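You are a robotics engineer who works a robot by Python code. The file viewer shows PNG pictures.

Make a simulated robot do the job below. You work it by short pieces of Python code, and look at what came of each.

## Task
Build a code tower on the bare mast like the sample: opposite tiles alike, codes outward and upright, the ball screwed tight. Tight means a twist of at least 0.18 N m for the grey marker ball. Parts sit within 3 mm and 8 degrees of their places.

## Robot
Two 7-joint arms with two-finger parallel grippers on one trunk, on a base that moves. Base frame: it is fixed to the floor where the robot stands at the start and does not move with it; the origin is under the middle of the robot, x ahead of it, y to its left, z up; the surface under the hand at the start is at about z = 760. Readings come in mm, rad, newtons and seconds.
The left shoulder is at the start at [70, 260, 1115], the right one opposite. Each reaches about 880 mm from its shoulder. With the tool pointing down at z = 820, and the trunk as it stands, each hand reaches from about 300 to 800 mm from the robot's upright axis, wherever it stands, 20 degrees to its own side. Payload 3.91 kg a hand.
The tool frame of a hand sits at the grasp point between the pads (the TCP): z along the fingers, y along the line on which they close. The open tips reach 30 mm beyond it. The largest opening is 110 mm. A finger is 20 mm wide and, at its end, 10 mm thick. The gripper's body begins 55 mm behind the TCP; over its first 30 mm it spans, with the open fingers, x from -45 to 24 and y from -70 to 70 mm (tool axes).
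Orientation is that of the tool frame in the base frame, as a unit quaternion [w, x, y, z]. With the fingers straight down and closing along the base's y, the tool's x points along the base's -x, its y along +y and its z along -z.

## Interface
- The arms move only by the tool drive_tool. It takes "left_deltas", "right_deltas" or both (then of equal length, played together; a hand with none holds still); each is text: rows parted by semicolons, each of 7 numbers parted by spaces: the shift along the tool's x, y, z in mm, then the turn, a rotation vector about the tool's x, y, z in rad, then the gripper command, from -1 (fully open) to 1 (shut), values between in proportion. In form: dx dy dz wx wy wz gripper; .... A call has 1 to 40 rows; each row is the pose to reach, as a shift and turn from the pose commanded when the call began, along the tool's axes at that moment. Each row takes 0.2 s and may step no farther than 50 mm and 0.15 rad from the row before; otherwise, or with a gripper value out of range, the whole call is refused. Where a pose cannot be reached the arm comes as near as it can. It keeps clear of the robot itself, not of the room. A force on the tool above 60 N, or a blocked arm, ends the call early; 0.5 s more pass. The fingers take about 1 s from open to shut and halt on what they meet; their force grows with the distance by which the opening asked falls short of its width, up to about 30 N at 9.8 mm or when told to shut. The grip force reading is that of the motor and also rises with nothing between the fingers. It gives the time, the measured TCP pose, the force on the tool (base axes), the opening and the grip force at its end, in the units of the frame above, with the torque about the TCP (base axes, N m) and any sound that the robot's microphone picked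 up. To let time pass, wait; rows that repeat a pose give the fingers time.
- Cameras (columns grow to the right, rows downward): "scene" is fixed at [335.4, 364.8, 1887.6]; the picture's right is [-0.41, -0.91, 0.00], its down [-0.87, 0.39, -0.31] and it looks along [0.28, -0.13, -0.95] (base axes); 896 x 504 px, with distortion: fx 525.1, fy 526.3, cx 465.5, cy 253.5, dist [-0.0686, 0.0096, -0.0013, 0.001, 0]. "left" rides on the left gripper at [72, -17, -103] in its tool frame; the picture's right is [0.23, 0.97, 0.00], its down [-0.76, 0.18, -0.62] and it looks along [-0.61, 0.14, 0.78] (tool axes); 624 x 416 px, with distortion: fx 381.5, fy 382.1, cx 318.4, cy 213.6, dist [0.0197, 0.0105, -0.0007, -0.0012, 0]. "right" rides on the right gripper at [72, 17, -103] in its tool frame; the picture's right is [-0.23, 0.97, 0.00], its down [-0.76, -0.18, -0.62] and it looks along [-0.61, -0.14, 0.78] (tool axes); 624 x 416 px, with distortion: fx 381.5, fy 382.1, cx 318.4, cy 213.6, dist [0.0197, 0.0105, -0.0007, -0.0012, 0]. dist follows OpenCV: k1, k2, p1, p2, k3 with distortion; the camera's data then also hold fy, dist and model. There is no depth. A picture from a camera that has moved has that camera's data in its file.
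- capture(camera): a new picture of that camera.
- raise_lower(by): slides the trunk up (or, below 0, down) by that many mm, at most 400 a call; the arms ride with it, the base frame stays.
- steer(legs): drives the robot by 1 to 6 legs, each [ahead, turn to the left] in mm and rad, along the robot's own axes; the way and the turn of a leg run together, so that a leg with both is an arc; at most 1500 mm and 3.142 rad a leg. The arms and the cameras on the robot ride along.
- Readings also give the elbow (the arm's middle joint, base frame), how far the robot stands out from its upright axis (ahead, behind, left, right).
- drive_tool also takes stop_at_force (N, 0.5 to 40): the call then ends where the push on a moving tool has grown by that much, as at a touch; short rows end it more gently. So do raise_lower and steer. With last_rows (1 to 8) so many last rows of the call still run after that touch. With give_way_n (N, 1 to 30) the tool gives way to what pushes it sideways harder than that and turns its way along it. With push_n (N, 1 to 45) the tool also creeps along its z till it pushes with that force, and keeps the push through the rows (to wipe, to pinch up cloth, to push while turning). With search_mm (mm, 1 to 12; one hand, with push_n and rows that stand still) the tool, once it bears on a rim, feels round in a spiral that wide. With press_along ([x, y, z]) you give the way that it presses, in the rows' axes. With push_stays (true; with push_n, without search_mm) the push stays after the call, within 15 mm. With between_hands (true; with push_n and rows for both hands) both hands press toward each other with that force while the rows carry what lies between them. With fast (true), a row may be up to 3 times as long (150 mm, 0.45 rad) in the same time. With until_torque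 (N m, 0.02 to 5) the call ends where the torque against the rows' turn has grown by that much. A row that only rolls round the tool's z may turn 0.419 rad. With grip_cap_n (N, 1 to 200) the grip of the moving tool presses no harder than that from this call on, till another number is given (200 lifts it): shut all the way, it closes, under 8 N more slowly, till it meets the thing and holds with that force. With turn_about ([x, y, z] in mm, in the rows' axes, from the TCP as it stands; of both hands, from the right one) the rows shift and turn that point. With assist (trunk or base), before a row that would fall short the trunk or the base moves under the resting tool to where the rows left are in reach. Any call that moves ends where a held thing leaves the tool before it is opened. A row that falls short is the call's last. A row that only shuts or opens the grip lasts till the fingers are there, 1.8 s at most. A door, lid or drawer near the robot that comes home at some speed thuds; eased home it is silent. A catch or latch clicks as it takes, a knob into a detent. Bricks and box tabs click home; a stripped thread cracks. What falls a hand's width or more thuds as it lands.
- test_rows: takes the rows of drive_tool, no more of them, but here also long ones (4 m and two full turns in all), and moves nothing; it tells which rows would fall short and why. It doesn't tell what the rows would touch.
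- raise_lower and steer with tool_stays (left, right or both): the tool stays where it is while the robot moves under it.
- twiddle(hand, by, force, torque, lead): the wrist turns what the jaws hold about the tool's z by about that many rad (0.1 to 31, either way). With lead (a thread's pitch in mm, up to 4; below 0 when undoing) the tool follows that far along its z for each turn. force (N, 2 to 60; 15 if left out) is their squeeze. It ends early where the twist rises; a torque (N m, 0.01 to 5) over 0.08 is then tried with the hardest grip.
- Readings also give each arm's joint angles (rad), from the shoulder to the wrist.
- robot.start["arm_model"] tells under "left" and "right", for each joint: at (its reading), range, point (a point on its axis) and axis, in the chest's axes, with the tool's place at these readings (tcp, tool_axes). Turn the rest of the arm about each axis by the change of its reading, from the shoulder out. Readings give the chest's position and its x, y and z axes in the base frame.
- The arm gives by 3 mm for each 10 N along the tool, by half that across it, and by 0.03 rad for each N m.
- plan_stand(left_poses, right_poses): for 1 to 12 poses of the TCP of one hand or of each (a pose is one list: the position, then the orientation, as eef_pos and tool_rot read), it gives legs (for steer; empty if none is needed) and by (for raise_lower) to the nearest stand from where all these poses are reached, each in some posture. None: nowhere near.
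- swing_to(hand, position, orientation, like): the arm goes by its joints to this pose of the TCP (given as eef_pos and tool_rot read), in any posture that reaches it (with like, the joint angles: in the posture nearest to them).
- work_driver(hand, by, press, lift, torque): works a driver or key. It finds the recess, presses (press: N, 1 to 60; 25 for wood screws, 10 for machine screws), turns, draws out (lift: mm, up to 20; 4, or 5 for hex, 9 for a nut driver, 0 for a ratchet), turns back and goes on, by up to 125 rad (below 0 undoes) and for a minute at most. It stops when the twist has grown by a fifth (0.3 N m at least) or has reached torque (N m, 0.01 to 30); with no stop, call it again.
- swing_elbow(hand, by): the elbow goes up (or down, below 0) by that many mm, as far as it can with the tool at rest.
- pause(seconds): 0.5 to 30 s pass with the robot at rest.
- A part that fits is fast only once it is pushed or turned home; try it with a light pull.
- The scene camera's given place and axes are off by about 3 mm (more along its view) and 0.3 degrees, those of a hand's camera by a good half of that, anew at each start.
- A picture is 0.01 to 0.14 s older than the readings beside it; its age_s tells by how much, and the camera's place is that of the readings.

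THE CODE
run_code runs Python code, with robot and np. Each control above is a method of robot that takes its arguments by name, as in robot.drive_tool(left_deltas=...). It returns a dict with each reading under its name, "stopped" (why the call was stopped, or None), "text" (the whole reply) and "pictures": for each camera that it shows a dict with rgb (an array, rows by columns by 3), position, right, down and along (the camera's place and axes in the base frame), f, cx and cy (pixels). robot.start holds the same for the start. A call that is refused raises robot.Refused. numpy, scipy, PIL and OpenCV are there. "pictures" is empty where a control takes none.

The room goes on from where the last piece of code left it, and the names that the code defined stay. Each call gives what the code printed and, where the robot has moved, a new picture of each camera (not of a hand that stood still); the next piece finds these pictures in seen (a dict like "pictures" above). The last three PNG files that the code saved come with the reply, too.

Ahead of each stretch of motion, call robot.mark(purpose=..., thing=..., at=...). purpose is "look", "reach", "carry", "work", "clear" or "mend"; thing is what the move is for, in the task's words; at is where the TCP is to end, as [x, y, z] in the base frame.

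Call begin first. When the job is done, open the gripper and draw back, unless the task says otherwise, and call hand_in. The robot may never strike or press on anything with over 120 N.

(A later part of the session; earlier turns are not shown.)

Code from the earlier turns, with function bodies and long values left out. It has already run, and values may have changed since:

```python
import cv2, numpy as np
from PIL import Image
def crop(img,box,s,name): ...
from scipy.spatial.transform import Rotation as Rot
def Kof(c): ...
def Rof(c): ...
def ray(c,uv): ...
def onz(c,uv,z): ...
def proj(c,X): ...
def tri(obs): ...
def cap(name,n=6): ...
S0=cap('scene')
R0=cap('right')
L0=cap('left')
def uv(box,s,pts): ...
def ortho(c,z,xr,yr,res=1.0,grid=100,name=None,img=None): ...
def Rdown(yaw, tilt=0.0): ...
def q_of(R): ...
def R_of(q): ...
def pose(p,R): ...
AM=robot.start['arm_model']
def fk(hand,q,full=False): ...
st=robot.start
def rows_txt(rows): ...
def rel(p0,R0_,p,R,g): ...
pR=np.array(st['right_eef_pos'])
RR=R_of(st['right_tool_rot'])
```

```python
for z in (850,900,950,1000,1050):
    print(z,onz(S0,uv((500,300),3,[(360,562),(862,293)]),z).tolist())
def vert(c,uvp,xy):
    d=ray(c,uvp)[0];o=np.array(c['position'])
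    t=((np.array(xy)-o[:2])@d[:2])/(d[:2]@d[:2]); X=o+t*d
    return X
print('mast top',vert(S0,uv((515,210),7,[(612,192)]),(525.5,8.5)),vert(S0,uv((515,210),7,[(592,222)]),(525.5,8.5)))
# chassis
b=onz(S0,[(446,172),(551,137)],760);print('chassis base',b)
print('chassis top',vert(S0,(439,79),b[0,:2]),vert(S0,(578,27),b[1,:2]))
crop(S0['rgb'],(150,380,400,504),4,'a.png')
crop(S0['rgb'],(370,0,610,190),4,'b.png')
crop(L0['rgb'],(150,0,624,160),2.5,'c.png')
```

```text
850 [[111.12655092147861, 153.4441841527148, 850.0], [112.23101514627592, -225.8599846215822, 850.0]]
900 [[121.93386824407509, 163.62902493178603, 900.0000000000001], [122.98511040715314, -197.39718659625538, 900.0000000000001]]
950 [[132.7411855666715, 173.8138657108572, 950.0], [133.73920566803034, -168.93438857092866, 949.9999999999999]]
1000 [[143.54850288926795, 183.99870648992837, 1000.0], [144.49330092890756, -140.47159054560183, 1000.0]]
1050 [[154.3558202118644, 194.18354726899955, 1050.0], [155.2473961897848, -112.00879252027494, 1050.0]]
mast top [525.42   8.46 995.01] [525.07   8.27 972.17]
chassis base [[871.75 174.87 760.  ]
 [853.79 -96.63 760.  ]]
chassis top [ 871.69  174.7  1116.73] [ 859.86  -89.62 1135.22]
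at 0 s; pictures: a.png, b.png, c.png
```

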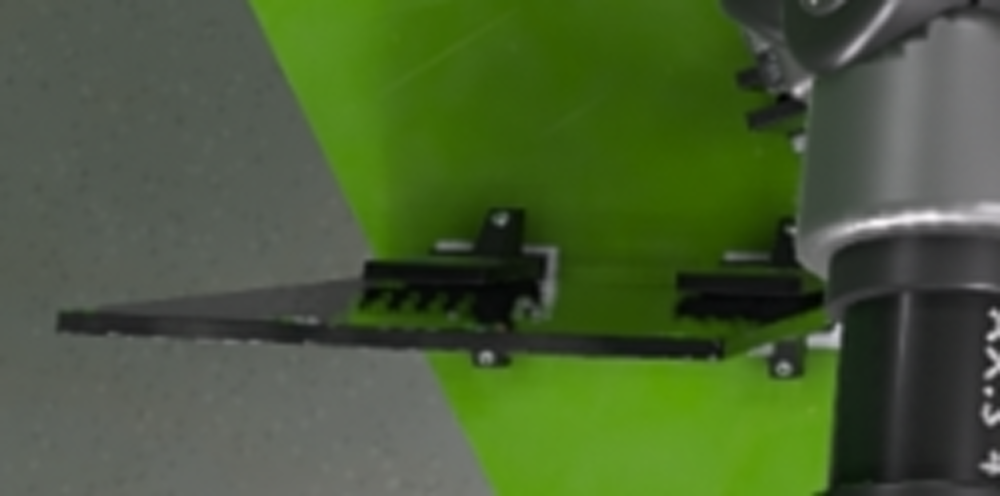

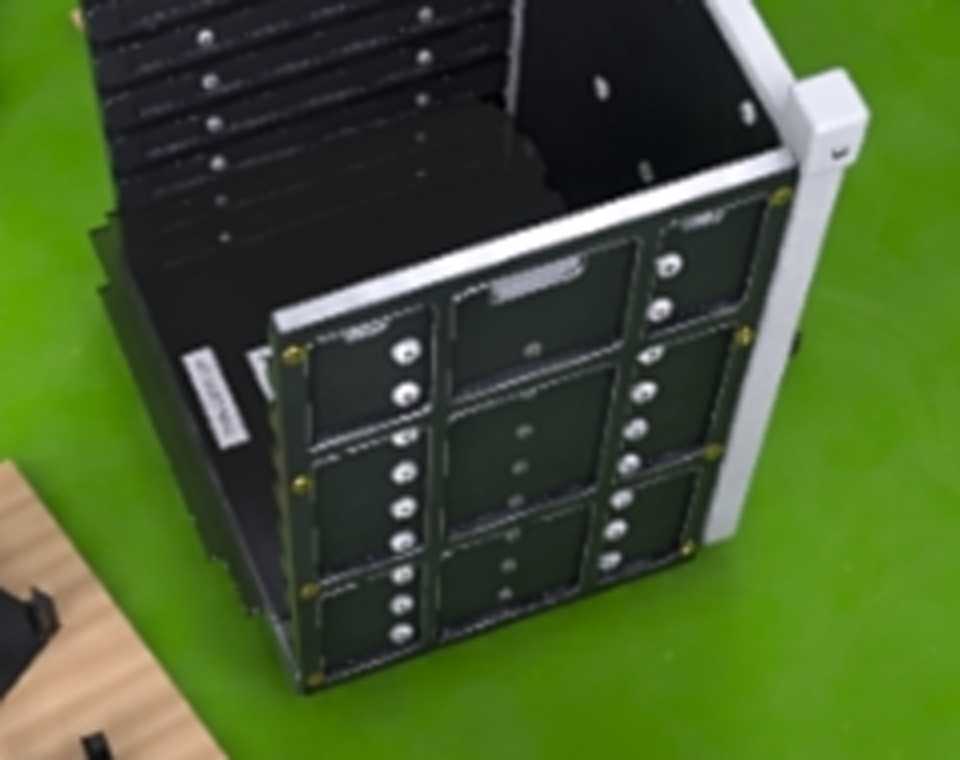

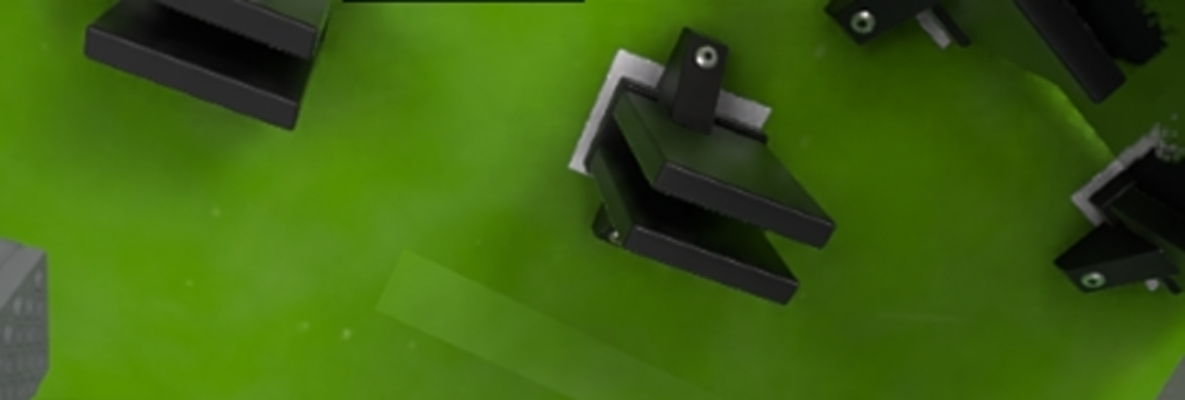

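```python
cl=uv((150,0),2.5,[(84,55),(293,130),(625,250),(788,305),(822,250),(655,190)])
print(onz(L0,cl,860))
print('panel',onz(S0,uv((150,380),4,[(58,322),(724,350)]),1000), onz(S0,uv((150,380),4,[(500,290),(785,300)]),770))
from scipy.optimize import least_squares
def chestT(stand):
    x,y,h,z=stand
    return np.array([x,y,z]),Rot.from_euler('z',h,degrees=True).as_matrix()
def ik(hand,stand,p,R,q0,margin=0.08,iters=60,qref=None):
    c,Rc=chestT(stand); pt=Rc.T@(np.array(p,float)-c); Rt=Rc.T@R
    rg=np.array(AM[hand]['range']); lo=rg[:,0]+margin; hi=rg[:,1]-margin
    q=np.clip(np.array(q0,float),lo,hi); mid=(lo+hi)/2; half=(hi-lo)/2
    for it in range(iters):
        pp,RRr,pts,axs=fk(hand,q,True)
        e=np.r_[(pt-pp)/300,Rot.from_matrix(Rt@RRr.T).as_rotvec()]
        J=np.r_[np.cross(axs,pp-pts).T/300,axs.T]
        if np.linalg.norm(e)<1e-4 and it>8: break
        free=np.ones(7,bool)
        for k in range(3):
            Jf=J*free
            Ji=Jf.T@np.linalg.inv(Jf@Jf.T+1e-4*np.eye(6))
            g=-0.3*((q-mid)/half)**5*free*(it<iters-15)
            dq=Ji@e+(np.eye(7)-Ji@Jf)@g
            bad=((q<=lo+1e-9)&(dq<0))|((q>=hi-1e-9)&(dq>0))
            if not (bad&free).any(): break
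            free&=~bad
        n=np.abs(dq).max()
        if n>0.4: dq*=0.4/n
        q=np.clip(q+dq,lo,hi)
    pp,RRr,pts,axs=fk(hand,q,True)
    err=np.linalg.norm(pt-pp)+300*np.linalg.norm(Rot.from_matrix(Rt@RRr.T).as_rotvec())
    return q,err,c+Rc@pts[3]
def Rtool(yaw,tilt,flip=False):
    R=Rdown(yaw,tilt)
    return R@np.diag([-1.,-1,1]) if flip else R
qL=np.array(AM['left']['at'])
def ik_best(hand,stand,p,R,q0):
    best=None
    for j7 in (q0[6],0.,-2.,2.):
        q=np.array(q0,float);q[6]=j7
        r=ik(hand,stand,p,R,q)
        if best is None or r[1]<best[1]-0.5: best=r
        if best[1]<1: break
    return best
import time
def tgrip(pt,R,d=20): return np.array(pt,float)-d*R[:,2]
tests={}
for nm,p in dict(F3a=(1005,345,845),F3b=(945,335,845),F2=(945,470,845),F1=(840,305,845),blue=(640,635,845),orange=(715,648,845),yel=(705,260,845),ball=(795,455,815)).items():
    tests[nm]=(p,Rdown(10))
for fl in (False,True):
  for nm,p,yw in [('F3',(975,342,825),32),('F3x',(975,342,825),-58),('F2',(915,463,825),17),('F1',(840,335,825),-2),('L1',(935,668,785),0),('L2',(945,558,785),8),('L3',(850,615,785),6),('Mlo',(525,10,825),9),('Mhi',(525,10,1075),9),('Mlo2',(525,10,825),-81),('Mhi2',(525,10,1075),-81)]:
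    R=Rtool(yw,45,fl); tests[nm+('f' if fl else '')]=(tgrip(p,R),R)
tests['Mball']=((525,10,1040),Rdown(-30))
t0=time.time()
for stand in [(180,200,-30,1065),(200,280,-40,1065),(170,350,-55,1065)]:
    print(stand)
    for k,(p,R) in tests.items():
        q,e,el=ik_best('left',stand,p,R,qL); print('  %-7s'%k,'%6.1f'%e,q,el.round(0))
print(time.time()-t0)
```

```text
[[449.8  357.96 860.  ]
 [455.84 415.94 860.  ]
 [467.62 521.04 860.  ]
 [473.15 578.47 860.  ]
 [454.16 580.28 860.  ]
 [448.36 523.19 860.  ]]
panel [[ 475.63  839.9  1000.  ]
 [ 358.78  590.33 1000.  ]] [[437.15 744.35 770.  ]
 [374.96 611.88 770.  ]]
(180, 200, -30, 1065)
  F3a       52.6 [-1.07  2.49  0.41  1.13 -0.84  0.66  2.8 ] [ 726.  440. 1187.]
  F3b        2.6 [-1.07  2.49  0.51  1.23 -0.97  0.6   2.82] [ 726.  437. 1189.]
  F2         1.3 [-0.77  2.49 -0.13  2.04 -0.52 -0.6  -2.92] [ 685.  478. 1258.]
  F1         0.0 [-0.91  2.37  0.41  2.32 -0.96 -0.82 -2.89] [ 704.  492. 1215.]
  blue       0.0 [ 0.58  2.17 -1.06  2.21 -0.98  0.18  2.51] [ 455.  720. 1234.]
  orange     0.0 [ 0.38  2.06 -0.85  1.95 -1.02  0.27  2.43] [ 509.  708. 1219.]
  yel        0.0 [-0.87  2.46  0.66  2.24 -0.93  0.17 -2.65] [ 699.  458. 1243.]
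  ball       0.0 [-0.64  2.06  0.25  1.94 -1.01  0.21  2.92] [ 653.  608. 1195.]
  F3        38.8 [-1.07  2.49  0.59  1.68 -1.16 -0.38 -2.7 ] [ 726.  436. 1191.]
  F3x        0.0 [-0.91  2.05  0.28  1.54 -0.06  0.3   1.71] [ 677.  595. 1154.]
  L1         0.0 [ 0.44  1.8  -1.08  1.63 -0.24 -0.21  2.03] [ 548.  721. 1124.]
  L2         0.0 [-0.24  1.48  0.09  1.8  -0.82 -0.66  2.19] [ 579.  705. 1029.]
  L3         0.0 [ 0.48  1.9  -1.19  2.05 -0.23 -0.58  2.22] [ 526.  725. 1154.]
  Mlo      421.0 [-1.07  2.49  1.39  2.43 -1.39 -0.06 -2.38] [ 718.  428. 1213.]
  Mhi      501.3 [-0.65  2.49  1.44  2.03 -1.39  0.3   2.92] [ 644.  471. 1316.]
  Mlo2     150.8 [-1.07  2.49  0.82  2.43 -0.25 -0.38  2.06] [ 724.  432. 1197.]
  Mhi2     135.0 [-0.82  2.49  1.7   2.43 -1.01 -0.01  2.92] [ 673.  454. 1286.]
  F3f       38.8 [-1.07  2.49  0.59  1.68 -1.16 -0.38  0.44] [ 726.  436. 1191.]
  F3xf       0.0 [-0.9   2.08  0.23  1.54 -0.02  0.3  -1.41] [ 679.  591. 1159.]
  F2f        0.0 [-0.77  2.18  0.22  2.03 -0.88 -0.66  0.08] [ 677.  566. 1204.]
  F1f        0.0 [-0.91  2.37  0.42  2.32 -0.97 -0.82  0.25] [ 704.  493. 1214.]
  L1f        0.0 [-0.07  1.89 -0.83  1.64 -0.02 -0.19 -0.95] [ 577.  693. 1162.]
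  L2f        0.0 [-0.51  1.91 -0.17  1.83 -0.38 -0.54 -0.64] [ 624.  657. 1157.]
  L3f        0.0 [ 0.2   1.94 -1.04  2.05 -0.1  -0.57 -0.88] [ 546.  707. 1179.]
  Mlof     420.9 [-1.07  2.49  1.39  2.43 -1.39 -0.06  0.77] [ 718.  428. 1213.]
  Mhif     372.5 [-0.59  2.49  1.61  2.43 -1.39  0.42  0.81] [ 625.  481. 1331.]
  Mlo2f    150.8 [-1.07  2.49  0.82  2.43 -0.25 -0.38 -1.09] [ 724.  432. 1197.]
  Mhi2f    143.4 [-0.85  2.49  1.73  2.43 -1.05 -0.02 -0.21] [ 677.  451. 1280.]
  Mball    241.5 [-1.05  2.49  1.75  2.19 -1.39  0.61 -2.92] [ 711.  432. 1228.]
(200, 280, -40, 1065)
  F3a        0.0 [-1.07  2.42  0.44  1.13 -0.98  0.65  2.83] [ 782.  446. 1180.]
  F3b        0.0 [-1.03  2.26  0.7   1.43 -1.18  0.39  2.92] [ 778.  498. 1176.]
  F2         0.0 [-0.72  2.24  0.09  2.22 -1.04 -0.71 -2.66] [ 747.  547. 1223.]
  F1        10.6 [-0.97  2.49  0.42  2.43 -1.24 -0.81 -2.37] [ 769.  430. 1216.]
  blue       5.6 [-0.11  2.48 -1.4   2.43  0.    0.05  2.57] [ 612.  608. 1343.]
  orange     0.0 [ 0.65  2.21 -1.15  2.22 -0.97  0.18  2.62] [ 540.  752. 1234.]
  yel        0.0 [-0.86  2.46  0.66  2.33 -0.92  0.13 -2.4 ] [ 754.  448. 1246.]
  ball      39.1 [-0.57  2.49 -0.34  2.2  -0.34  0.12 -2.92] [ 715.  499. 1296.]
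  F3        13.7 [-1.07  2.49  0.56  1.76 -1.3  -0.35 -2.44] [ 779.  418. 1190.]
  F3x        0.0 [-0.59  1.81  0.16  1.77 -0.32  0.08  1.65] [ 716.  665. 1127.]
  L1         0.0 [ 0.75  1.98 -1.52  1.9  -0.15 -0.39  2.12] [ 590.  762. 1155.]
  L2         0.0 [ 0.31  1.79 -0.83  2.04 -0.64 -0.75  2.59] [ 663.  720. 1128.]
  L3         0.0 [ 0.78  2.02 -1.56  2.27 -0.22 -0.78  2.27] [ 576.  767. 1161.]
  Mlo      440.3 [-1.07  2.49  1.37  2.43 -1.39 -0.06 -2.22] [ 770.  411. 1212.]
  Mhi      406.9 [-0.61  2.49  1.56  2.43 -1.39  0.38 -2.19] [ 694.  474. 1325.]
  Mlo2     170.2 [-1.07  2.49  0.86  2.43 -0.31 -0.47  2.22] [ 776.  413. 1198.]
  Mhi2     160.0 [-0.9   2.49  1.73  2.35 -1.15 -0.05  2.92] [ 742.  434. 1267.]
  F3f       13.7 [-1.07  2.49  0.56  1.76 -1.31 -0.35  0.71] [ 779.  418. 1190.]
  F3xf       0.0 [-0.58  1.83  0.13  1.77 -0.29  0.08 -1.48] [ 717.  662. 1132.]
  F2f        0.0 [-0.71  2.24  0.09  2.22 -1.04 -0.71  0.48] [ 747.  547. 1223.]
  F1f       10.5 [-0.97  2.49  0.42  2.43 -1.24 -0.81  0.77] [ 769.  430. 1216.]
  L1f        0.0 [ 0.32  2.   -1.34  1.9   0.07 -0.39 -0.92] [ 623.  730. 1191.]
  L2f        0.0 [-0.12  1.92 -0.61  2.05 -0.45 -0.72 -0.46] [ 682.  687. 1173.]
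  L3f        0.0 [ 0.55  2.02 -1.46  2.27 -0.08 -0.78 -0.86] [ 596.  749. 1184.]
  Mlof     440.2 [-1.07  2.49  1.37  2.43 -1.39 -0.06  0.93] [ 770.  411. 1212.]
  Mhif     406.8 [-0.61  2.49  1.56  2.43 -1.39  0.38  0.95] [ 694.  474. 1325.]
  Mlo2f    170.2 [-1.07  2.49  0.86  2.43 -0.31 -0.47 -0.92] [ 776.  413. 1198.]
  Mhi2f    207.7 [-0.87  2.49  1.75  2.41 -1.21 -0.09 -0.03] [ 736.  439. 1276.]
  Mball    246.9 [-1.07  2.49  1.79  2.22 -1.39  0.56 -2.78] [ 765.  415. 1223.]
(170, 350, -55, 1065)
  F3a        0.0 [-0.95  2.17  0.35  1.1  -1.09  0.6   2.78] [ 787.  454. 1171.]
  F3b        0.0 [-0.83  2.05  0.49  1.42 -1.22  0.37  2.92] [ 783.  504. 1170.]
  F2         0.0 [-0.45  2.14 -0.28  2.23 -1.02 -0.71 -2.61] [ 752.  536. 1230.]
  F1         7.6 [-0.81  2.49  0.01  2.43 -0.99 -0.83 -2.34] [ 749.  378. 1249.]
  blue      13.6 [ 0.17  2.49 -1.7   2.43 -0.09  0.06  2.6 ] [ 602.  630. 1342.]
  orange     0.0 [ 0.77  2.4  -1.43  2.24 -0.87  0.17  2.66] [ 551.  746. 1253.]
  yel        0.0 [-0.68  2.3   0.4   2.32 -0.9   0.14 -2.38] [ 754.  445. 1250.]
  ball      25.7 [-0.51  2.49 -0.75  2.19 -0.08  0.15 -2.92] [ 718.  452. 1304.]
  F3         0.0 [-0.94  2.44  0.17  1.76 -1.13 -0.25 -2.34] [ 766.  372. 1213.]
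  F3x        0.0 [ 0.39  1.82 -0.89  1.78 -0.26  0.07  1.69] [ 723.  663. 1139.]
  L1         0.0 [ 1.14  2.2  -1.86  1.92 -0.23 -0.42  2.09] [ 584.  777. 1141.]
  L2         0.0 [ 0.73  1.95 -1.39  2.06 -0.57 -0.75  2.67] [ 679.  708. 1153.]
  L3         0.0 [ 0.07  2.11 -1.63  2.29  0.54 -0.81  2.32] [ 694.  648. 1232.]
  Mlo      384.0 [-1.07  2.49  1.25  2.22 -1.39  0.05 -2.21] [ 756.  328. 1209.]
  Mhi      370.5 [-0.59  2.49  1.29  2.18 -1.39  0.4  -2.28] [ 698.  410. 1324.]
  Mlo2     102.1 [-1.07  2.49  0.79  2.43 -0.43 -0.69  2.45] [ 761.  330. 1196.]
  Mhi2      56.6 [-1.02  2.49  1.83  2.37 -1.39 -0.04  2.92] [ 745.  342. 1239.]
  F3f        0.0 [-0.94  2.42  0.2   1.76 -1.16 -0.26  0.79] [ 768.  377. 1210.]
  F3xf       0.0 [ 0.39  1.82 -0.89  1.78 -0.26  0.07 -1.45] [ 723.  663. 1139.]
  F2f        0.0 [-0.44  2.13 -0.28  2.23 -1.03 -0.71  0.53] [ 752.  538. 1229.]
  F1f        7.6 [-0.81  2.49  0.01  2.43 -0.99 -0.83  0.8 ] [ 749.  378. 1249.]
  L1f        0.0 [ 0.69  2.13 -1.79  1.92  0.09 -0.42 -0.9 ] [ 632.  730. 1196.]
  L2f        0.0 [ 0.18  2.02 -1.14  2.07 -0.31 -0.72 -0.36] [ 706.  654. 1203.]
  L3f        0.0 [ 0.28  2.12 -1.7   2.29  0.38 -0.81 -0.82] [ 671.  678. 1229.]
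  Mlof     383.5 [-1.07  2.49  1.25  2.22 -1.39  0.05  0.94] [ 756.  328. 1209.]
  Mhif     369.4 [-0.64  2.49  1.39  2.43 -1.39  0.2   1.22] [ 704.  401. 1318.]
  Mlo2f    102.1 [-1.07  2.49  0.79  2.43 -0.43 -0.69 -0.7 ] [ 761.  330. 1196.]
  Mhi2f     56.6 [-1.01  2.49  1.83  2.37 -1.39 -0.04 -0.21] [ 745.  343. 1240.]
  Mball    168.4 [-1.01  2.49  1.59  2.08 -1.39  0.51 -2.73] [ 747.  339. 1235.]
12.128050565719604
at 0 s; pictures: none, as the robot has not moved
```

```python
def rodr(a,th):
    K=np.array([[0,-a[2],a[1]],[a[2],0,-a[0]],[-a[1],a[0],0]])
    return np.eye(3)+np.sin(th)[:,None,None]*K+(1-np.cos(th))[:,None,None]*(K@K)
def bfk(hand,Q):
    m=AM[hand];N=len(Q);R=np.tile(np.eye(3),(N,1,1));t=np.zeros((N,3));pts=[];axs=[]
    for i in range(6):
        a=np.array(m['axis'][i],float);a/=np.linalg.norm(a);p=np.array(m['point'][i],float)
        pw=R@p+t;pts.append(pw);axs.append(R@a)
        R=R@rodr(a,Q[:,i]-m['at'][i]); t=pw-R@p
    return R@np.array(m['tcp'])+t,R@np.array(m['tool_axes'][2]),np.stack(pts,1),np.stack(axs,1)
def bik(hand,Pt,Zt,q0,margin=0.06,iters=40):
    rg=np.array(AM[hand]['range'])[:6]; lo=rg[:,0]+margin; hi=rg[:,1]-margin
    Q=np.tile(np.clip(q0[:6],lo,hi),(len(Pt),1)).astype(float)
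    for it in range(iters):
        p,z,pts,axs=bfk(hand,Q)
        e=np.c_[(Pt-p)/300,Zt-z]
        J=np.concatenate([np.cross(axs,p[:,None]-pts)/300,np.cross(axs,z[:,None])],2)
        g=np.einsum('nij,nj->ni',J,e)
        free=~(((Q<=lo+1e-9)&(g<0))|((Q>=hi-1e-9)&(g>0)))
        J=J*free[:,:,None]
        lam=0.002+0.1*np.sum(e*e,1)
        dq=np.linalg.solve(J@J.transpose(0,2,1)+lam[:,None,None]*np.eye(6),(g*free)[...,None])[...,0]
        Q=np.clip(Q+dq,lo,hi)
    p,z,pts,axs=bfk(hand,Q)
    return Q,np.linalg.norm(Pt-p,axis=1)+300*np.linalg.norm(Zt-z,axis=1),pts
def reach(hand,stands,p,R,zs,q0):
    st_=np.array(stands,float);best=np.full(len(st_),1e9)
    h=np.radians(st_[:,2]);c,s=np.cos(h),np.sin(h)
    for zc in zs:
        d=np.array(p,float)-np.c_[st_[:,:2],np.full(len(st_),zc)]
        Pt=np.c_[c*d[:,0]+s*d[:,1],-s*d[:,0]+c*d[:,1],d[:,2]]
        z=R[:,2];Zt=np.c_[c*z[0]+s*z[1],-s*z[0]+c*z[1],np.full(len(c),z[2])]
        Q,e,_=bik(hand,Pt,Zt,q0);best=np.minimum(best,e)
    return best
stands=[(x,y,h) for x in range(40,301,30) for y in range(100,521,40) for h in range(-90,21,10) if x*np.cos(.165)+y*np.sin(.165)<333-55]
print(len(stands));t0=time.time()
E={}
zs=(1065,)
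for k in ['F3a','F3b','F2','F1','blue','orange','yel','ball']:
    p=dict(F3a=(1005,345,845),F3b=(945,335,845),F2=(945,470,845),F1=(840,305,845),blue=(640,635,845),orange=(715,648,845),yel=(705,260,845),ball=(795,455,815))[k]
    E['d'+k]=reach('left',stands,p,Rdown(0),zs,qL)
for nm,p,yw in [('F3',(975,342,825),32),('F2',(915,463,825),17),('F1',(840,335,825),-2),('L1',(935,668,785),0),('L2',(945,558,785),8),('L3',(850,615,785),6)]:
    E[nm]=np.min([reach('left',stands,tgrip(p,Rtool(yw+a,42)),Rtool(yw+a,42),zs,qL) for a in (0,-90)],0)
for yw in (9,-81):
  for zz in (825,930,1075):
    for zc in (1065,1165,1265):
        R=Rtool(yw,42);E['M',yw,zz,zc]=reach('left',stands,tgrip((525,10,zz),R),R,(zc,),qL)
for zc in (1065,1165,1265): E['B',zc]=reach('left',stands,(525,10,1010),Rdown(0),(zc,),qL)
print(time.time()-t0)
tray=np.max([E[k] for k in E if isinstance(k,str)],0)
for yw in (9,-81):
    M=np.max([np.min([E['M',yw,zz,zc] for zc in (1065,1165,1265)],0) for zz in (825,930,1075)],0)
    tot=np.maximum(M,tray)
    for i in np.argsort(tot)[:8]: print(yw,stands[i],tot[i].round(1),{k:round(float(E[k][i])) for k in E if E[k][i]>2 and (isinstance(k,str) or k[0]=='B' or k[1]==yw)})
```

```text
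912
9.01145052909851
9 (40, 380, -90) 41.6 {'dF3a': 27, 'dblue': 31, ('M', 9, 825, 1065): 36, ('M', 9, 825, 1165): 78, ('M', 9, 825, 1265): 296, ('M', 9, 930, 1065): 53, ('M', 9, 930, 1165): 36, ('M', 9, 930, 1265): 74, ('M', 9, 1075, 1065): 119, ('M', 9, 1075, 1165): 67, ('M', 9, 1075, 1265): 42}
9 (40, 420, -90) 51.7 {'dF3a': 42, ('M', 9, 825, 1065): 44, ('M', 9, 825, 1165): 87, ('M', 9, 825, 1265): 275, ('M', 9, 930, 1065): 65, ('M', 9, 930, 1165): 45, ('M', 9, 930, 1265): 82, ('M', 9, 1075, 1065): 129, ('M', 9, 1075, 1165): 80, ('M', 9, 1075, 1265): 52}
9 (40, 340, -90) 60.4 {'dF3a': 37, 'dblue': 60, 'dorange': 8, 'L3': 18, ('M', 9, 825, 1065): 31, ('M', 9, 825, 1165): 75, ('M', 9, 825, 1265): 322, ('M', 9, 930, 1065): 44, ('M', 9, 930, 1165): 31, ('M', 9, 930, 1265): 71, ('M', 9, 1075, 1065): 111, ('M', 9, 1075, 1165): 56, ('M', 9, 1075, 1265): 35}
9 (70, 380, -90) 63.3 {'dblue': 52, 'dorange': 8, 'L3': 7, ('M', 9, 825, 1065): 59, ('M', 9, 825, 1165): 98, ('M', 9, 825, 1265): 325, ('M', 9, 930, 1065): 72, ('M', 9, 930, 1165): 59, ('M', 9, 930, 1265): 94, ('M', 9, 1075, 1065): 133, ('M', 9, 1075, 1165): 85, ('M', 9, 1075, 1265): 63}
9 (70, 420, -90) 73.2 {'dblue': 21, ('M', 9, 825, 1065): 67, ('M', 9, 825, 1165): 105, ('M', 9, 825, 1265): 309, ('M', 9, 930, 1065): 84, ('M', 9, 930, 1165): 67, ('M', 9, 930, 1265): 101, ('M', 9, 1075, 1065): 144, ('M', 9, 1075, 1165): 98, ('M', 9, 1075, 1265): 73}
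9 (40, 300, -80) 80.0 {'dF3a': 12, ('M', 9, 825, 1065): 80, ('M', 9, 825, 1165): 116, ('M', 9, 825, 1265): 346, ('M', 9, 930, 1065): 83, ('M', 9, 930, 1165): 80, ('M', 9, 930, 1265): 112, ('M', 9, 1075, 1065): 124, ('M', 9, 1075, 1165): 89, ('M', 9, 1075, 1265): 80}
9 (70, 340, -90) 82.4 {'dblue': 82, 'dorange': 33, 'L1': 11, 'L3': 41, ('M', 9, 825, 1065): 54, ('M', 9, 825, 1165): 95, ('M', 9, 825, 1265): 347, ('M', 9, 930, 1065): 67, ('M', 9, 930, 1165): 55, ('M', 9, 930, 1265): 91, ('M', 9, 1075, 1065): 123, ('M', 9, 1075, 1165): 76, ('M', 9, 1075, 1265): 59}
9 (100, 380, -90) 84.8 {'dblue': 73, 'dorange': 30, 'L1': 21, ('M', 9, 825, 1065): 82, ('M', 9, 825, 1165): 118, ('M', 9, 825, 1265): 354, ('M', 9, 930, 1065): 92, ('M', 9, 930, 1165): 82, ('M', 9, 930, 1265): 114, ('M', 9, 1075, 1065): 147, ('M', 9, 1075, 1165): 103, ('M', 9, 1075, 1265): 85}
-81 (70, 460, -90) 0.0 {('M', -81, 825, 1265): 124}
-81 (70, 460, -80) 0.0 {('M', -81, 825, 1165): 45, ('M', -81, 825, 1265): 121, ('M', -81, 930, 1265): 4}
-81 (70, 420, -80) 0.0 {('M', -81, 825, 1165): 10, ('M', -81, 825, 1265): 170, ('M', -81, 930, 1265): 4}
-81 (70, 500, -90) 0.0 {('M', -81, 825, 1265): 144}
-81 (130, 500, -90) 0.0 {('M', -81, 825, 1165): 12, ('M', -81, 825, 1265): 177}
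-81 (130, 460, -80) 0.0 {('M', -81, 825, 1165): 38, ('M', -81, 825, 1265): 145, ('M', -81, 930, 1265): 33, ('B', 1065): 10, ('B', 1265): 26}
-81 (100, 500, -90) 0.0 {('M', -81, 825, 1265): 161}
-81 (70, 380, -70) 0.0 {('M', -81, 825, 1165): 31, ('M', -81, 825, 1265): 141, ('M', -81, 930, 1265): 25, ('B', 1065): 6, ('B', 1265): 10}
at 0 s; pictures: none, as the robot has not moved
```

```python
def plane_view(c,O,U,V,ur,vr,res,name=None,grid=10,img=None):
    us=np.arange(ur[0],ur[1],res);vs=np.arange(vr[1],vr[0],-res)
    Uu,Vv=np.meshgrid(us,vs)
    X=np.array(O,float)+Uu.reshape(-1,1)*np.array(U,float)+Vv.reshape(-1,1)*np.array(V,float)
    p=proj(c,X).reshape(len(vs),len(us),2).astype(np.float32)
    im=cv2.remap(c['rgb'] if img is None else img,p[...,0],p[...,1],cv2.INTER_CUBIC).copy()
    if grid:
        for u in np.arange(np.ceil(ur[0]/grid)*grid,ur[1],grid):
            q=int(round((u-ur[0])/res)); cv2.putText(im,'%g'%u,(q-8,12),0,0.35,(255,255,0),1)
            for v in np.arange(np.ceil(vr[0]/grid)*grid,vr[1],grid):
                r=int(round((vr[1]-v)/res)); cv2.drawMarker(im,(q,r),(0,255,255),cv2.MARKER_CROSS,3,1)
        for v in np.arange(np.ceil(vr[0]/grid)*grid,vr[1],grid):
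            r=int(round((vr[1]-v)/res)); cv2.putText(im,'%g'%v,(2,r+4),0,0.35,(255,255,0),1)
    if name: Image.fromarray(im).save(name)
    return im
def gam(img,g=0.55): return (255*(img/255.)**g).astype(np.uint8)
plane_view(S0,pR,(1,0,0),(0,0,1),(-140,140),(-80,330),0.45,'a.png',20,gam(S0['rgb']))
crop(gam(S0['rgb']),(630,225,896,400),4,'b.png')
crop(gam(S0['rgb']),(320,320,480,440),6,'c.png')
```

```text
at 0 s; pictures: a.png, b.png, c.png
```

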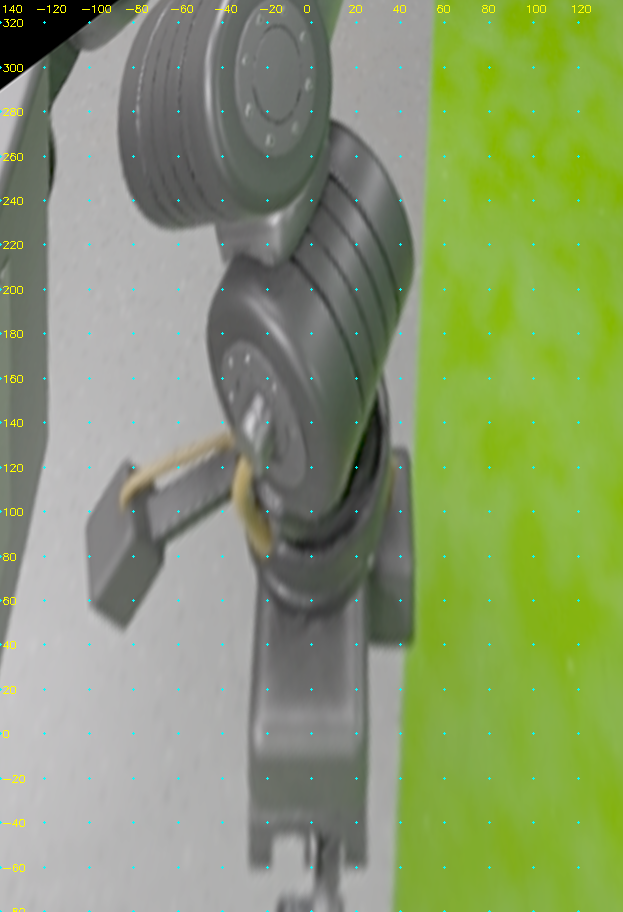

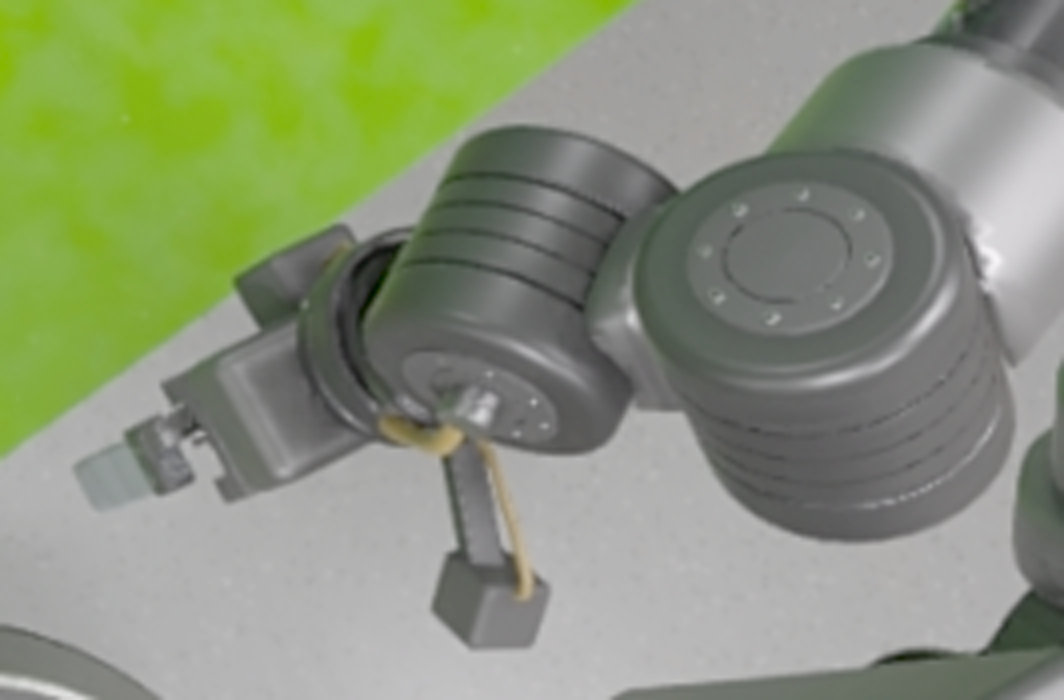

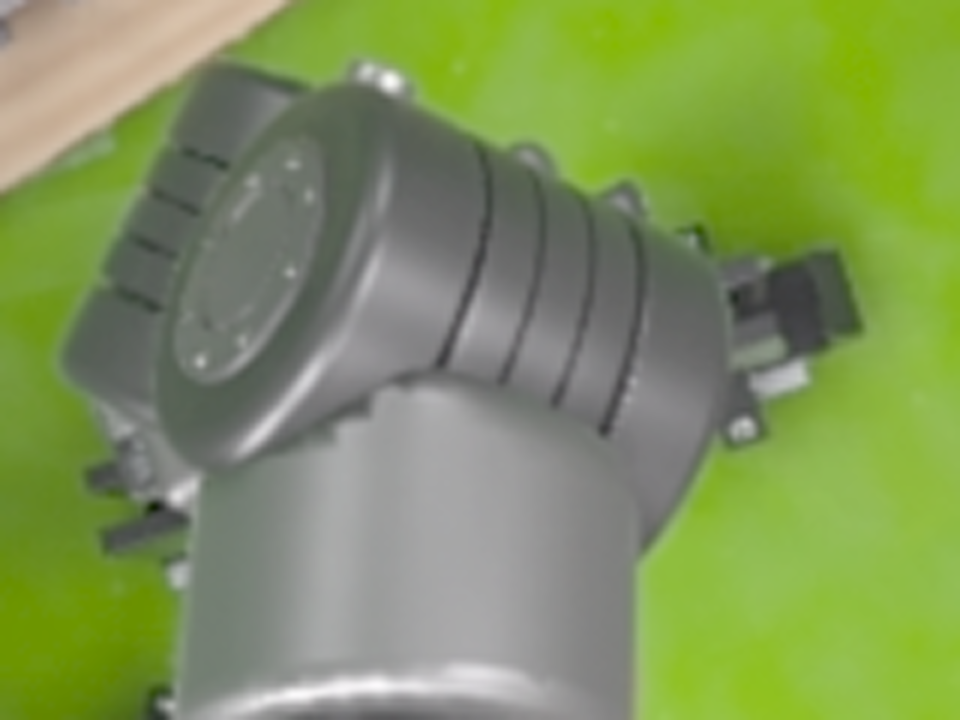

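```python
def reach2(hand,stands,p,R,q0,margin):
    st_=np.array(stands,float)
    h=np.radians(st_[:,2]);c,s=np.cos(h),np.sin(h)
    d=np.array(p,float)-st_[:,[0,1,3]]
    Pt=np.c_[c*d[:,0]+s*d[:,1],-s*d[:,0]+c*d[:,1],d[:,2]]
    z=R[:,2];Zt=np.c_[c*z[0]+s*z[1],-s*z[0]+c*z[1],np.full(len(c),z[2])]
    return bik(hand,Pt,Zt,q0,margin)[1]
stands=[(x,y,h,z) for x in range(40,161,20) for y in range(340,481,20) for h in range(-95,-59,5) for z in (1040,1065,1090,1115)]
print(len(stands));t0=time.time()
T={}
for k,p in dict(F3a=(1005,355,925),F3c=(1005,355,845),F3b=(990,315,925),F3d=(990,315,845),F2=(945,470,925),F1=(840,305,845),blue=(640,635,845),blueh=(640,635,925),orange=(715,648,845),yel=(705,260,845),yel2=(665,485,845),yel2h=(665,485,925),ball=(795,455,800),B=(525,10,1000),Bh=(525,10,1070)).items(): T[k]=(p,Rdown(0))
for nm,p,yw in [('tF3',(975,342,825),-58),('tF2',(915,463,825),-73),('tF1',(840,335,825),-92),('L1',(935,668,785),0),('L2',(945,558,785),8),('L3',(850,615,785),6)]+[('M%d'%z,(525,10,z),-81) for z in (825,900,990,1085)]:
    R=Rtool(yw,45,True);T[nm]=(tgrip(p,R),R)
E={k:reach2('left',stands,p,R,qL,0.15) for k,(p,R) in T.items()}
tot=np.max(list(E.values()),0);print(time.time()-t0)
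for i in np.argsort(tot)[:40]: print(stands[i],'leg %.0f'%np.hypot(stands[i][0]-312,stands[i][1]-675),tot[i].round(1),{k:round(float(E[k][i])) for k in E if E[k][i]>1})
```

```text
1792
12.14554762840271
(60, 400, -75, 1115) leg 373 31.0 {'F3c': 18, 'F3d': 13, 'Bh': 26, 'M900': 23, 'M990': 31, 'M1085': 5}
(60, 460, -85, 1115) leg 331 31.9 {'F3c': 6, 'yel2h': 32, 'M900': 8, 'M990': 15}
(60, 420, -80, 1115) leg 359 33.5 {'F3c': 8, 'F3d': 2, 'yel2h': 18, 'Bh': 6, 'M900': 26, 'M990': 34, 'M1085': 8}
(80, 460, -85, 1115) leg 316 39.8 {'yel2h': 40, 'Bh': 3, 'M900': 20, 'M990': 28, 'M1085': 3}
(40, 420, -80, 1115) leg 373 40.9 {'F3a': 12, 'F3c': 41, 'F3d': 28, 'yel2h': 7, 'Bh': 3, 'M900': 11, 'M990': 19}
(60, 360, -70, 1115) leg 403 46.1 {'F3c': 26, 'F3d': 20, 'B': 10, 'Bh': 33, 'M825': 12, 'M900': 38, 'M990': 46, 'M1085': 19}
(80, 420, -80, 1115) leg 345 47.2 {'yel2h': 27, 'Bh': 10, 'M825': 8, 'M900': 39, 'M990': 47, 'M1085': 20}
(100, 460, -85, 1115) leg 302 49.2 {'blueh': 11, 'yel2': 7, 'yel2h': 49, 'Bh': 7, 'M825': 2, 'M900': 32, 'M990': 40, 'M1085': 14}
(60, 380, -75, 1115) leg 388 50.0 {'F3c': 13, 'F3d': 7, 'yel2h': 2, 'Bh': 12, 'M825': 11, 'M900': 42, 'M990': 50, 'M1085': 23}
(40, 360, -75, 1090) leg 416 50.4 {'F3a': 8, 'F3c': 29, 'F3d': 13, 'yel2h': 19, 'Bh': 10, 'M825': 26, 'M900': 50, 'M990': 48, 'M1085': 13}
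(60, 440, -85, 1115) leg 345 50.7 {'F3c': 2, 'blueh': 1, 'yel2h': 51, 'M900': 27, 'M990': 34, 'M1085': 9}
(40, 360, -75, 1115) leg 416 52.3 {'F3a': 9, 'F3c': 42, 'F3d': 25, 'yel2h': 6, 'M825': 13, 'M900': 45, 'M990': 52, 'M1085': 25}
(60, 400, -80, 1115) leg 373 52.4 {'F3c': 3, 'yel2h': 36, 'M825': 13, 'M900': 45, 'M990': 52, 'M1085': 25}
(40, 440, -85, 1090) leg 359 53.0 {'F3a': 12, 'F3c': 21, 'F3d': 8, 'yel2h': 53, 'Bh': 2, 'M900': 17, 'M990': 16}
(40, 460, -80, 1115) leg 347 54.0 {'F3a': 24, 'F3c': 54, 'F3b': 12, 'F3d': 44, 'Bh': 29}
(120, 480, -85, 1115) leg 274 56.0 {'blueh': 8, 'yel2': 34, 'yel2h': 56, 'Bh': 25, 'M825': 9, 'M900': 21, 'M990': 29, 'M1085': 4}
(40, 420, -90, 1115) leg 373 59.0 {'F3a': 17, 'F3c': 47, 'F3d': 8, 'blue': 48, 'blueh': 59, 'orange': 12, 'M825': 15, 'M900': 45, 'M990': 53, 'M1085': 25}
(80, 440, -85, 1115) leg 330 59.3 {'blueh': 14, 'yel2h': 59, 'M825': 9, 'M900': 40, 'M990': 48, 'M1085': 21}
(100, 420, -80, 1115) leg 332 59.7 {'yel2': 6, 'yel2h': 39, 'Bh': 14, 'M825': 22, 'M900': 52, 'M990': 60, 'M1085': 31}
(80, 360, -70, 1115) leg 391 60.3 {'F3c': 4, 'B': 19, 'Bh': 38, 'M825': 30, 'M900': 52, 'M990': 60, 'M1085': 32}
(40, 480, -95, 1115) leg 335 60.8 {'F3a': 26, 'F3c': 31, 'F3b': 12, 'F3d': 20, 'blue': 50, 'blueh': 61, 'orange': 22, 'M900': 7, 'M990': 15}
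(60, 480, -90, 1115) leg 319 63.7 {'F3c': 34, 'blue': 6, 'blueh': 19, 'yel2h': 64, 'M900': 7, 'M990': 14}
(60, 440, -85, 1090) leg 345 63.8 {'blueh': 11, 'yel2h': 64, 'Bh': 4, 'M825': 9, 'M900': 32, 'M990': 31}
(60, 340, -70, 1115) leg 419 64.5 {'F3c': 21, 'F3d': 15, 'Bh': 19, 'M825': 27, 'M900': 57, 'M990': 65, 'M1085': 36}
(80, 400, -80, 1090) leg 360 64.9 {'blueh': 5, 'yel2h': 60, 'Bh': 11, 'M825': 39, 'M900': 65, 'M990': 63, 'M1085': 25}
(100, 440, -85, 1115) leg 316 66.8 {'blue': 14, 'blueh': 54, 'yel2': 1, 'yel2h': 67, 'M825': 20, 'M900': 53, 'M990': 61, 'M1085': 33}
(80, 400, -80, 1115) leg 360 66.9 {'yel2h': 46, 'M825': 26, 'M900': 59, 'M990': 67, 'M1085': 38}
(40, 380, -80, 1065) leg 401 67.1 {'F3a': 9, 'F3c': 12, 'blueh': 4, 'yel2h': 67, 'Bh': 12, 'M825': 39, 'M900': 55, 'M990': 44}
(40, 340, -75, 1090) leg 432 67.3 {'F3a': 7, 'F3c': 26, 'F3d': 8, 'yel2h': 34, 'M825': 42, 'M900': 67, 'M990': 65, 'M1085': 27}
(60, 360, -75, 1115) leg 403 68.4 {'F3c': 8, 'F3d': 1, 'yel2h': 19, 'M825': 28, 'M900': 61, 'M990': 68, 'M1085': 39}
(60, 380, -80, 1090) leg 388 68.9 {'blueh': 6, 'yel2h': 66, 'M825': 43, 'M900': 69, 'M990': 66, 'M1085': 28}
(60, 420, -85, 1115) leg 359 68.9 {'blue': 5, 'blueh': 17, 'yel2h': 69, 'M825': 14, 'M900': 45, 'M990': 53, 'M1085': 26}
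(40, 360, -80, 1090) leg 416 69.1 {'F3a': 8, 'F3c': 16, 'blueh': 6, 'yel2h': 69, 'M825': 44, 'M900': 69, 'M990': 67, 'M1085': 29}
(40, 420, -85, 1090) leg 373 70.1 {'F3a': 11, 'F3c': 17, 'F3d': 4, 'blueh': 14, 'yel2h': 70, 'M825': 12, 'M900': 35, 'M990': 34}
(60, 380, -80, 1115) leg 388 70.6 {'yel2h': 54, 'M825': 30, 'M900': 63, 'M990': 71, 'M1085': 41}
(40, 380, -85, 1115) leg 401 70.7 {'F3a': 11, 'F3c': 18, 'F3d': 4, 'blue': 25, 'blueh': 37, 'M825': 31, 'M900': 63, 'M990': 71, 'M1085': 42}
(40, 360, -80, 1115) leg 416 70.8 {'F3a': 7, 'F3c': 25, 'F3d': 10, 'yel2h': 56, 'M825': 30, 'M900': 63, 'M990': 71, 'M1085': 42}
(80, 480, -90, 1115) leg 303 70.9 {'blue': 18, 'blueh': 30, 'yel2h': 71, 'M900': 20, 'M990': 28, 'M1085': 3}
(120, 420, -80, 1115) leg 319 71.0 {'blueh': 8, 'yel2': 27, 'yel2h': 58, 'Bh': 20, 'M825': 53, 'M900': 63, 'M990': 71, 'M1085': 42}
(80, 440, -85, 1090) leg 330 72.7 {'blue': 2, 'blueh': 24, 'yel2h': 73, 'Bh': 6, 'M825': 22, 'M900': 46, 'M990': 44, 'M1085': 9}
at 0 s; pictures: none, as the robot has not moved
```

```python
xyh=[(x,y,h) for x in range(0,221,20) for y in range(200,501,20) for h in range(-95,-24,5) if np.hypot(x-312,y-675)>335 and x*np.cos(.165)+y*np.sin(.165)<333-90]
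Z=(1040,1090,1115,1165,1215)
print(len(xyh));t0=time.time()
E={k:np.stack([reach2('left',[s+(z,) for s in xyh],p,R,qL,0.15) for z in Z],1) for k,(p,R) in T.items()}
print(time.time()-t0)
ph1=['F3a','F3c','F3b','F3d','F2','F1','blue','blueh','orange','yel','yel2','yel2h']
ph2=['tF3','tF2','tF1','L1','L2','L3','M825','M900','M990','M1085']
ph3=['ball','B','Bh']
def show(keys_groups,n=8):
    G=[np.max([E[k] for k in g],0) for g in keys_groups]
    tot=np.max([g.min(1) for g in G],0)
    print('n ok',(tot<1).sum())
    for i in np.argsort(tot)[:n]: print(xyh[i],tot[i].round(1),[g[i].round(0).tolist() for g in G])
show([ph1],12);show([ph2,ph3],12);show([ph1,ph2,ph3])
```

```text
1875
68.67023944854736
n ok 20
(100, 340, -75) 0.0 [[196.0, 74.0, 60.0, 0.0, 17.0]]
(140, 240, -65) 0.0 [[173.0, 81.0, 68.0, 0.0, 0.0]]
(120, 240, -65) 0.0 [[154.0, 67.0, 54.0, 0.0, 18.0]]
(140, 220, -65) 0.0 [[163.0, 96.0, 83.0, 0.0, 0.0]]
(120, 200, -65) 0.0 [[122.0, 93.0, 81.0, 0.0, 124.0]]
(100, 300, -65) 0.0 [[144.0, 120.0, 0.0, 17.0, 278.0]]
(140, 220, -60) 0.0 [[148.0, 131.0, 32.0, 0.0, 149.0]]
(100, 280, -70) 0.0 [[164.0, 73.0, 60.0, 0.0, 203.0]]
(100, 260, -70) 0.0 [[155.0, 88.0, 75.0, 0.0, 106.0]]
(120, 260, -65) 0.0 [[162.0, 52.0, 38.0, 0.0, 130.0]]
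(120, 280, -70) 0.0 [[183.0, 86.0, 73.0, 0.0, 5.0]]
(120, 220, -65) 0.0 [[145.0, 81.0, 68.0, 0.0, 128.0]]
n ok 32
(0, 420, -75) 0.0 [[0.0, 0.0, 0.0, 77.0, 137.0], [191.0, 145.0, 32.0, 12.0, 0.0]]
(20, 480, -90) 0.0 [[0.0, 0.0, 0.0, 0.0, 123.0], [107.0, 0.0, 0.0, 0.0, 0.0]]
(20, 460, -85) 0.0 [[0.0, 0.0, 0.0, 6.0, 197.0], [138.0, 13.0, 0.0, 0.0, 0.0]]
(20, 500, -95) 0.0 [[0.0, 0.0, 0.0, 0.0, 168.0], [51.0, 0.0, 0.0, 0.0, 0.0]]
(20, 480, -95) 0.0 [[14.0, 0.0, 1.0, 0.0, 155.0], [21.0, 0.0, 0.0, 0.0, 0.0]]
(0, 460, -80) 0.0 [[0.0, 0.0, 0.0, 42.0, 123.0], [184.0, 132.0, 26.0, 0.0, 0.0]]
(40, 460, -85) 0.0 [[2.0, 0.0, 2.0, 24.0, 110.0], [138.0, 14.0, 0.0, 0.0, 0.0]]
(0, 420, -80) 0.0 [[0.0, 0.0, 0.0, 13.0, 202.0], [144.0, 16.0, 0.0, 0.0, 0.0]]
(0, 500, -85) 0.0 [[0.0, 0.0, 0.0, 20.0, 91.0], [177.0, 121.0, 77.0, 0.0, 0.0]]
(0, 460, -85) 0.0 [[0.0, 0.0, 0.0, 0.0, 217.0], [139.0, 12.0, 0.0, 0.0, 0.0]]
(0, 360, -70) 0.0 [[0.0, 0.0, 0.0, 111.0, 140.0], [67.0, 38.0, 24.0, 1.0, 0.0]]
(0, 480, -85) 0.0 [[0.0, 0.0, 0.0, 6.0, 108.0], [162.0, 81.0, 8.0, 0.0, 0.0]]
n ok 0
(80, 420, -75) 27.1 [[161.0, 133.0, 120.0, 27.0, 326.0], [25.0, 22.0, 24.0, 64.0, 118.0], [82.0, 56.0, 44.0, 25.0, 26.0]]
(60, 400, -75) 28.7 [[153.0, 128.0, 18.0, 214.0, 83.0], [32.0, 29.0, 31.0, 52.0, 143.0], [67.0, 38.0, 26.0, 4.0, 0.0]]
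(60, 420, -80) 31.3 [[181.0, 160.0, 18.0, 39.0, 64.0], [35.0, 31.0, 34.0, 64.0, 138.0], [52.0, 20.0, 6.0, 0.0, 0.0]]
(60, 440, -85) 32.2 [[199.0, 64.0, 51.0, 21.0, 400.0], [35.0, 32.0, 34.0, 35.0, 115.0], [39.0, 4.0, 0.0, 0.0, 0.0]]
(40, 440, -90) 35.8 [[184.0, 101.0, 89.0, 36.0, 68.0], [37.0, 34.0, 36.0, 36.0, 196.0], [21.0, 0.0, 0.0, 0.0, 0.0]]
(40, 420, -80) 40.9 [[160.0, 141.0, 41.0, 168.0, 360.0], [20.0, 17.0, 19.0, 49.0, 127.0], [51.0, 18.0, 3.0, 0.0, 0.0]]
(80, 400, -75) 42.2 [[172.0, 145.0, 133.0, 21.0, 304.0], [46.0, 42.0, 44.0, 61.0, 115.0], [69.0, 42.0, 30.0, 14.0, 11.0]]
(20, 380, -80) 43.0 [[137.0, 43.0, 154.0, 74.0, 308.0], [38.0, 35.0, 37.0, 37.0, 253.0], [31.0, 0.0, 0.0, 0.0, 0.0]]
at 0 s; pictures: none, as the robot has not moved
```

```python
seeds=[qL,np.array([0.6,2.2,-1.1,2.2,-0.9,0.1,0]),np.array([-0.8,2.2,0.6,1.8,-1.0,0.1,0]),np.array([0.3,1.9,-1.0,1.6,-0.2,-0.2,0]),np.array([-0.8,2.2,1.3,2.2,-1.0,0.,0])]
def reach3(stands,p,R,margin):
    st_=np.array(stands,float);best=np.full(len(st_),1e9)
    for s in seeds:
        idx=np.where(best>1)[0]
        if not len(idx): break
        best[idx]=np.minimum(best[idx],reach2('left',st_[idx],p,R,s,margin))
    return best
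def survivors(stands,keys,margin):
    s=np.array(stands,float)
    for k in keys:
        if not len(s): break
        s=s[reach3(s,*T[k],margin)<1]
    return s
t0=time.time()
xyhz=[(x,y,h,z) for x in range(0,261,20) for y in range(100,501,20) for h in range(-95,-9,5) for z in (1065,1115,1165) if np.hypot(x-312,y-675)>335 and x*np.cos(.165)+y*np.sin(.165)<333-80]
s1=xyhz
for m in (0.1,0.2,0.25,0.3,0.35):
    s=survivors(s1,['F3c','F3a','yel2h','blueh','yel','orange','F3d','F3b','F1','F2'],m)
    print(m,len(s),time.time()-t0)
    if not len(s): break
    s1=s
    if m==0.1: s1all=s
print(s1[:60].tolist())
```

```text
0.1 487 21.39380717277527
0.2 19 23.763411045074463
0.25 1 24.660114765167236
0.3 0 24.78640079498291
[[120.0, 200.0, -55.0, 1165.0]]
at 0 s; pictures: none, as the robot has not moved
```

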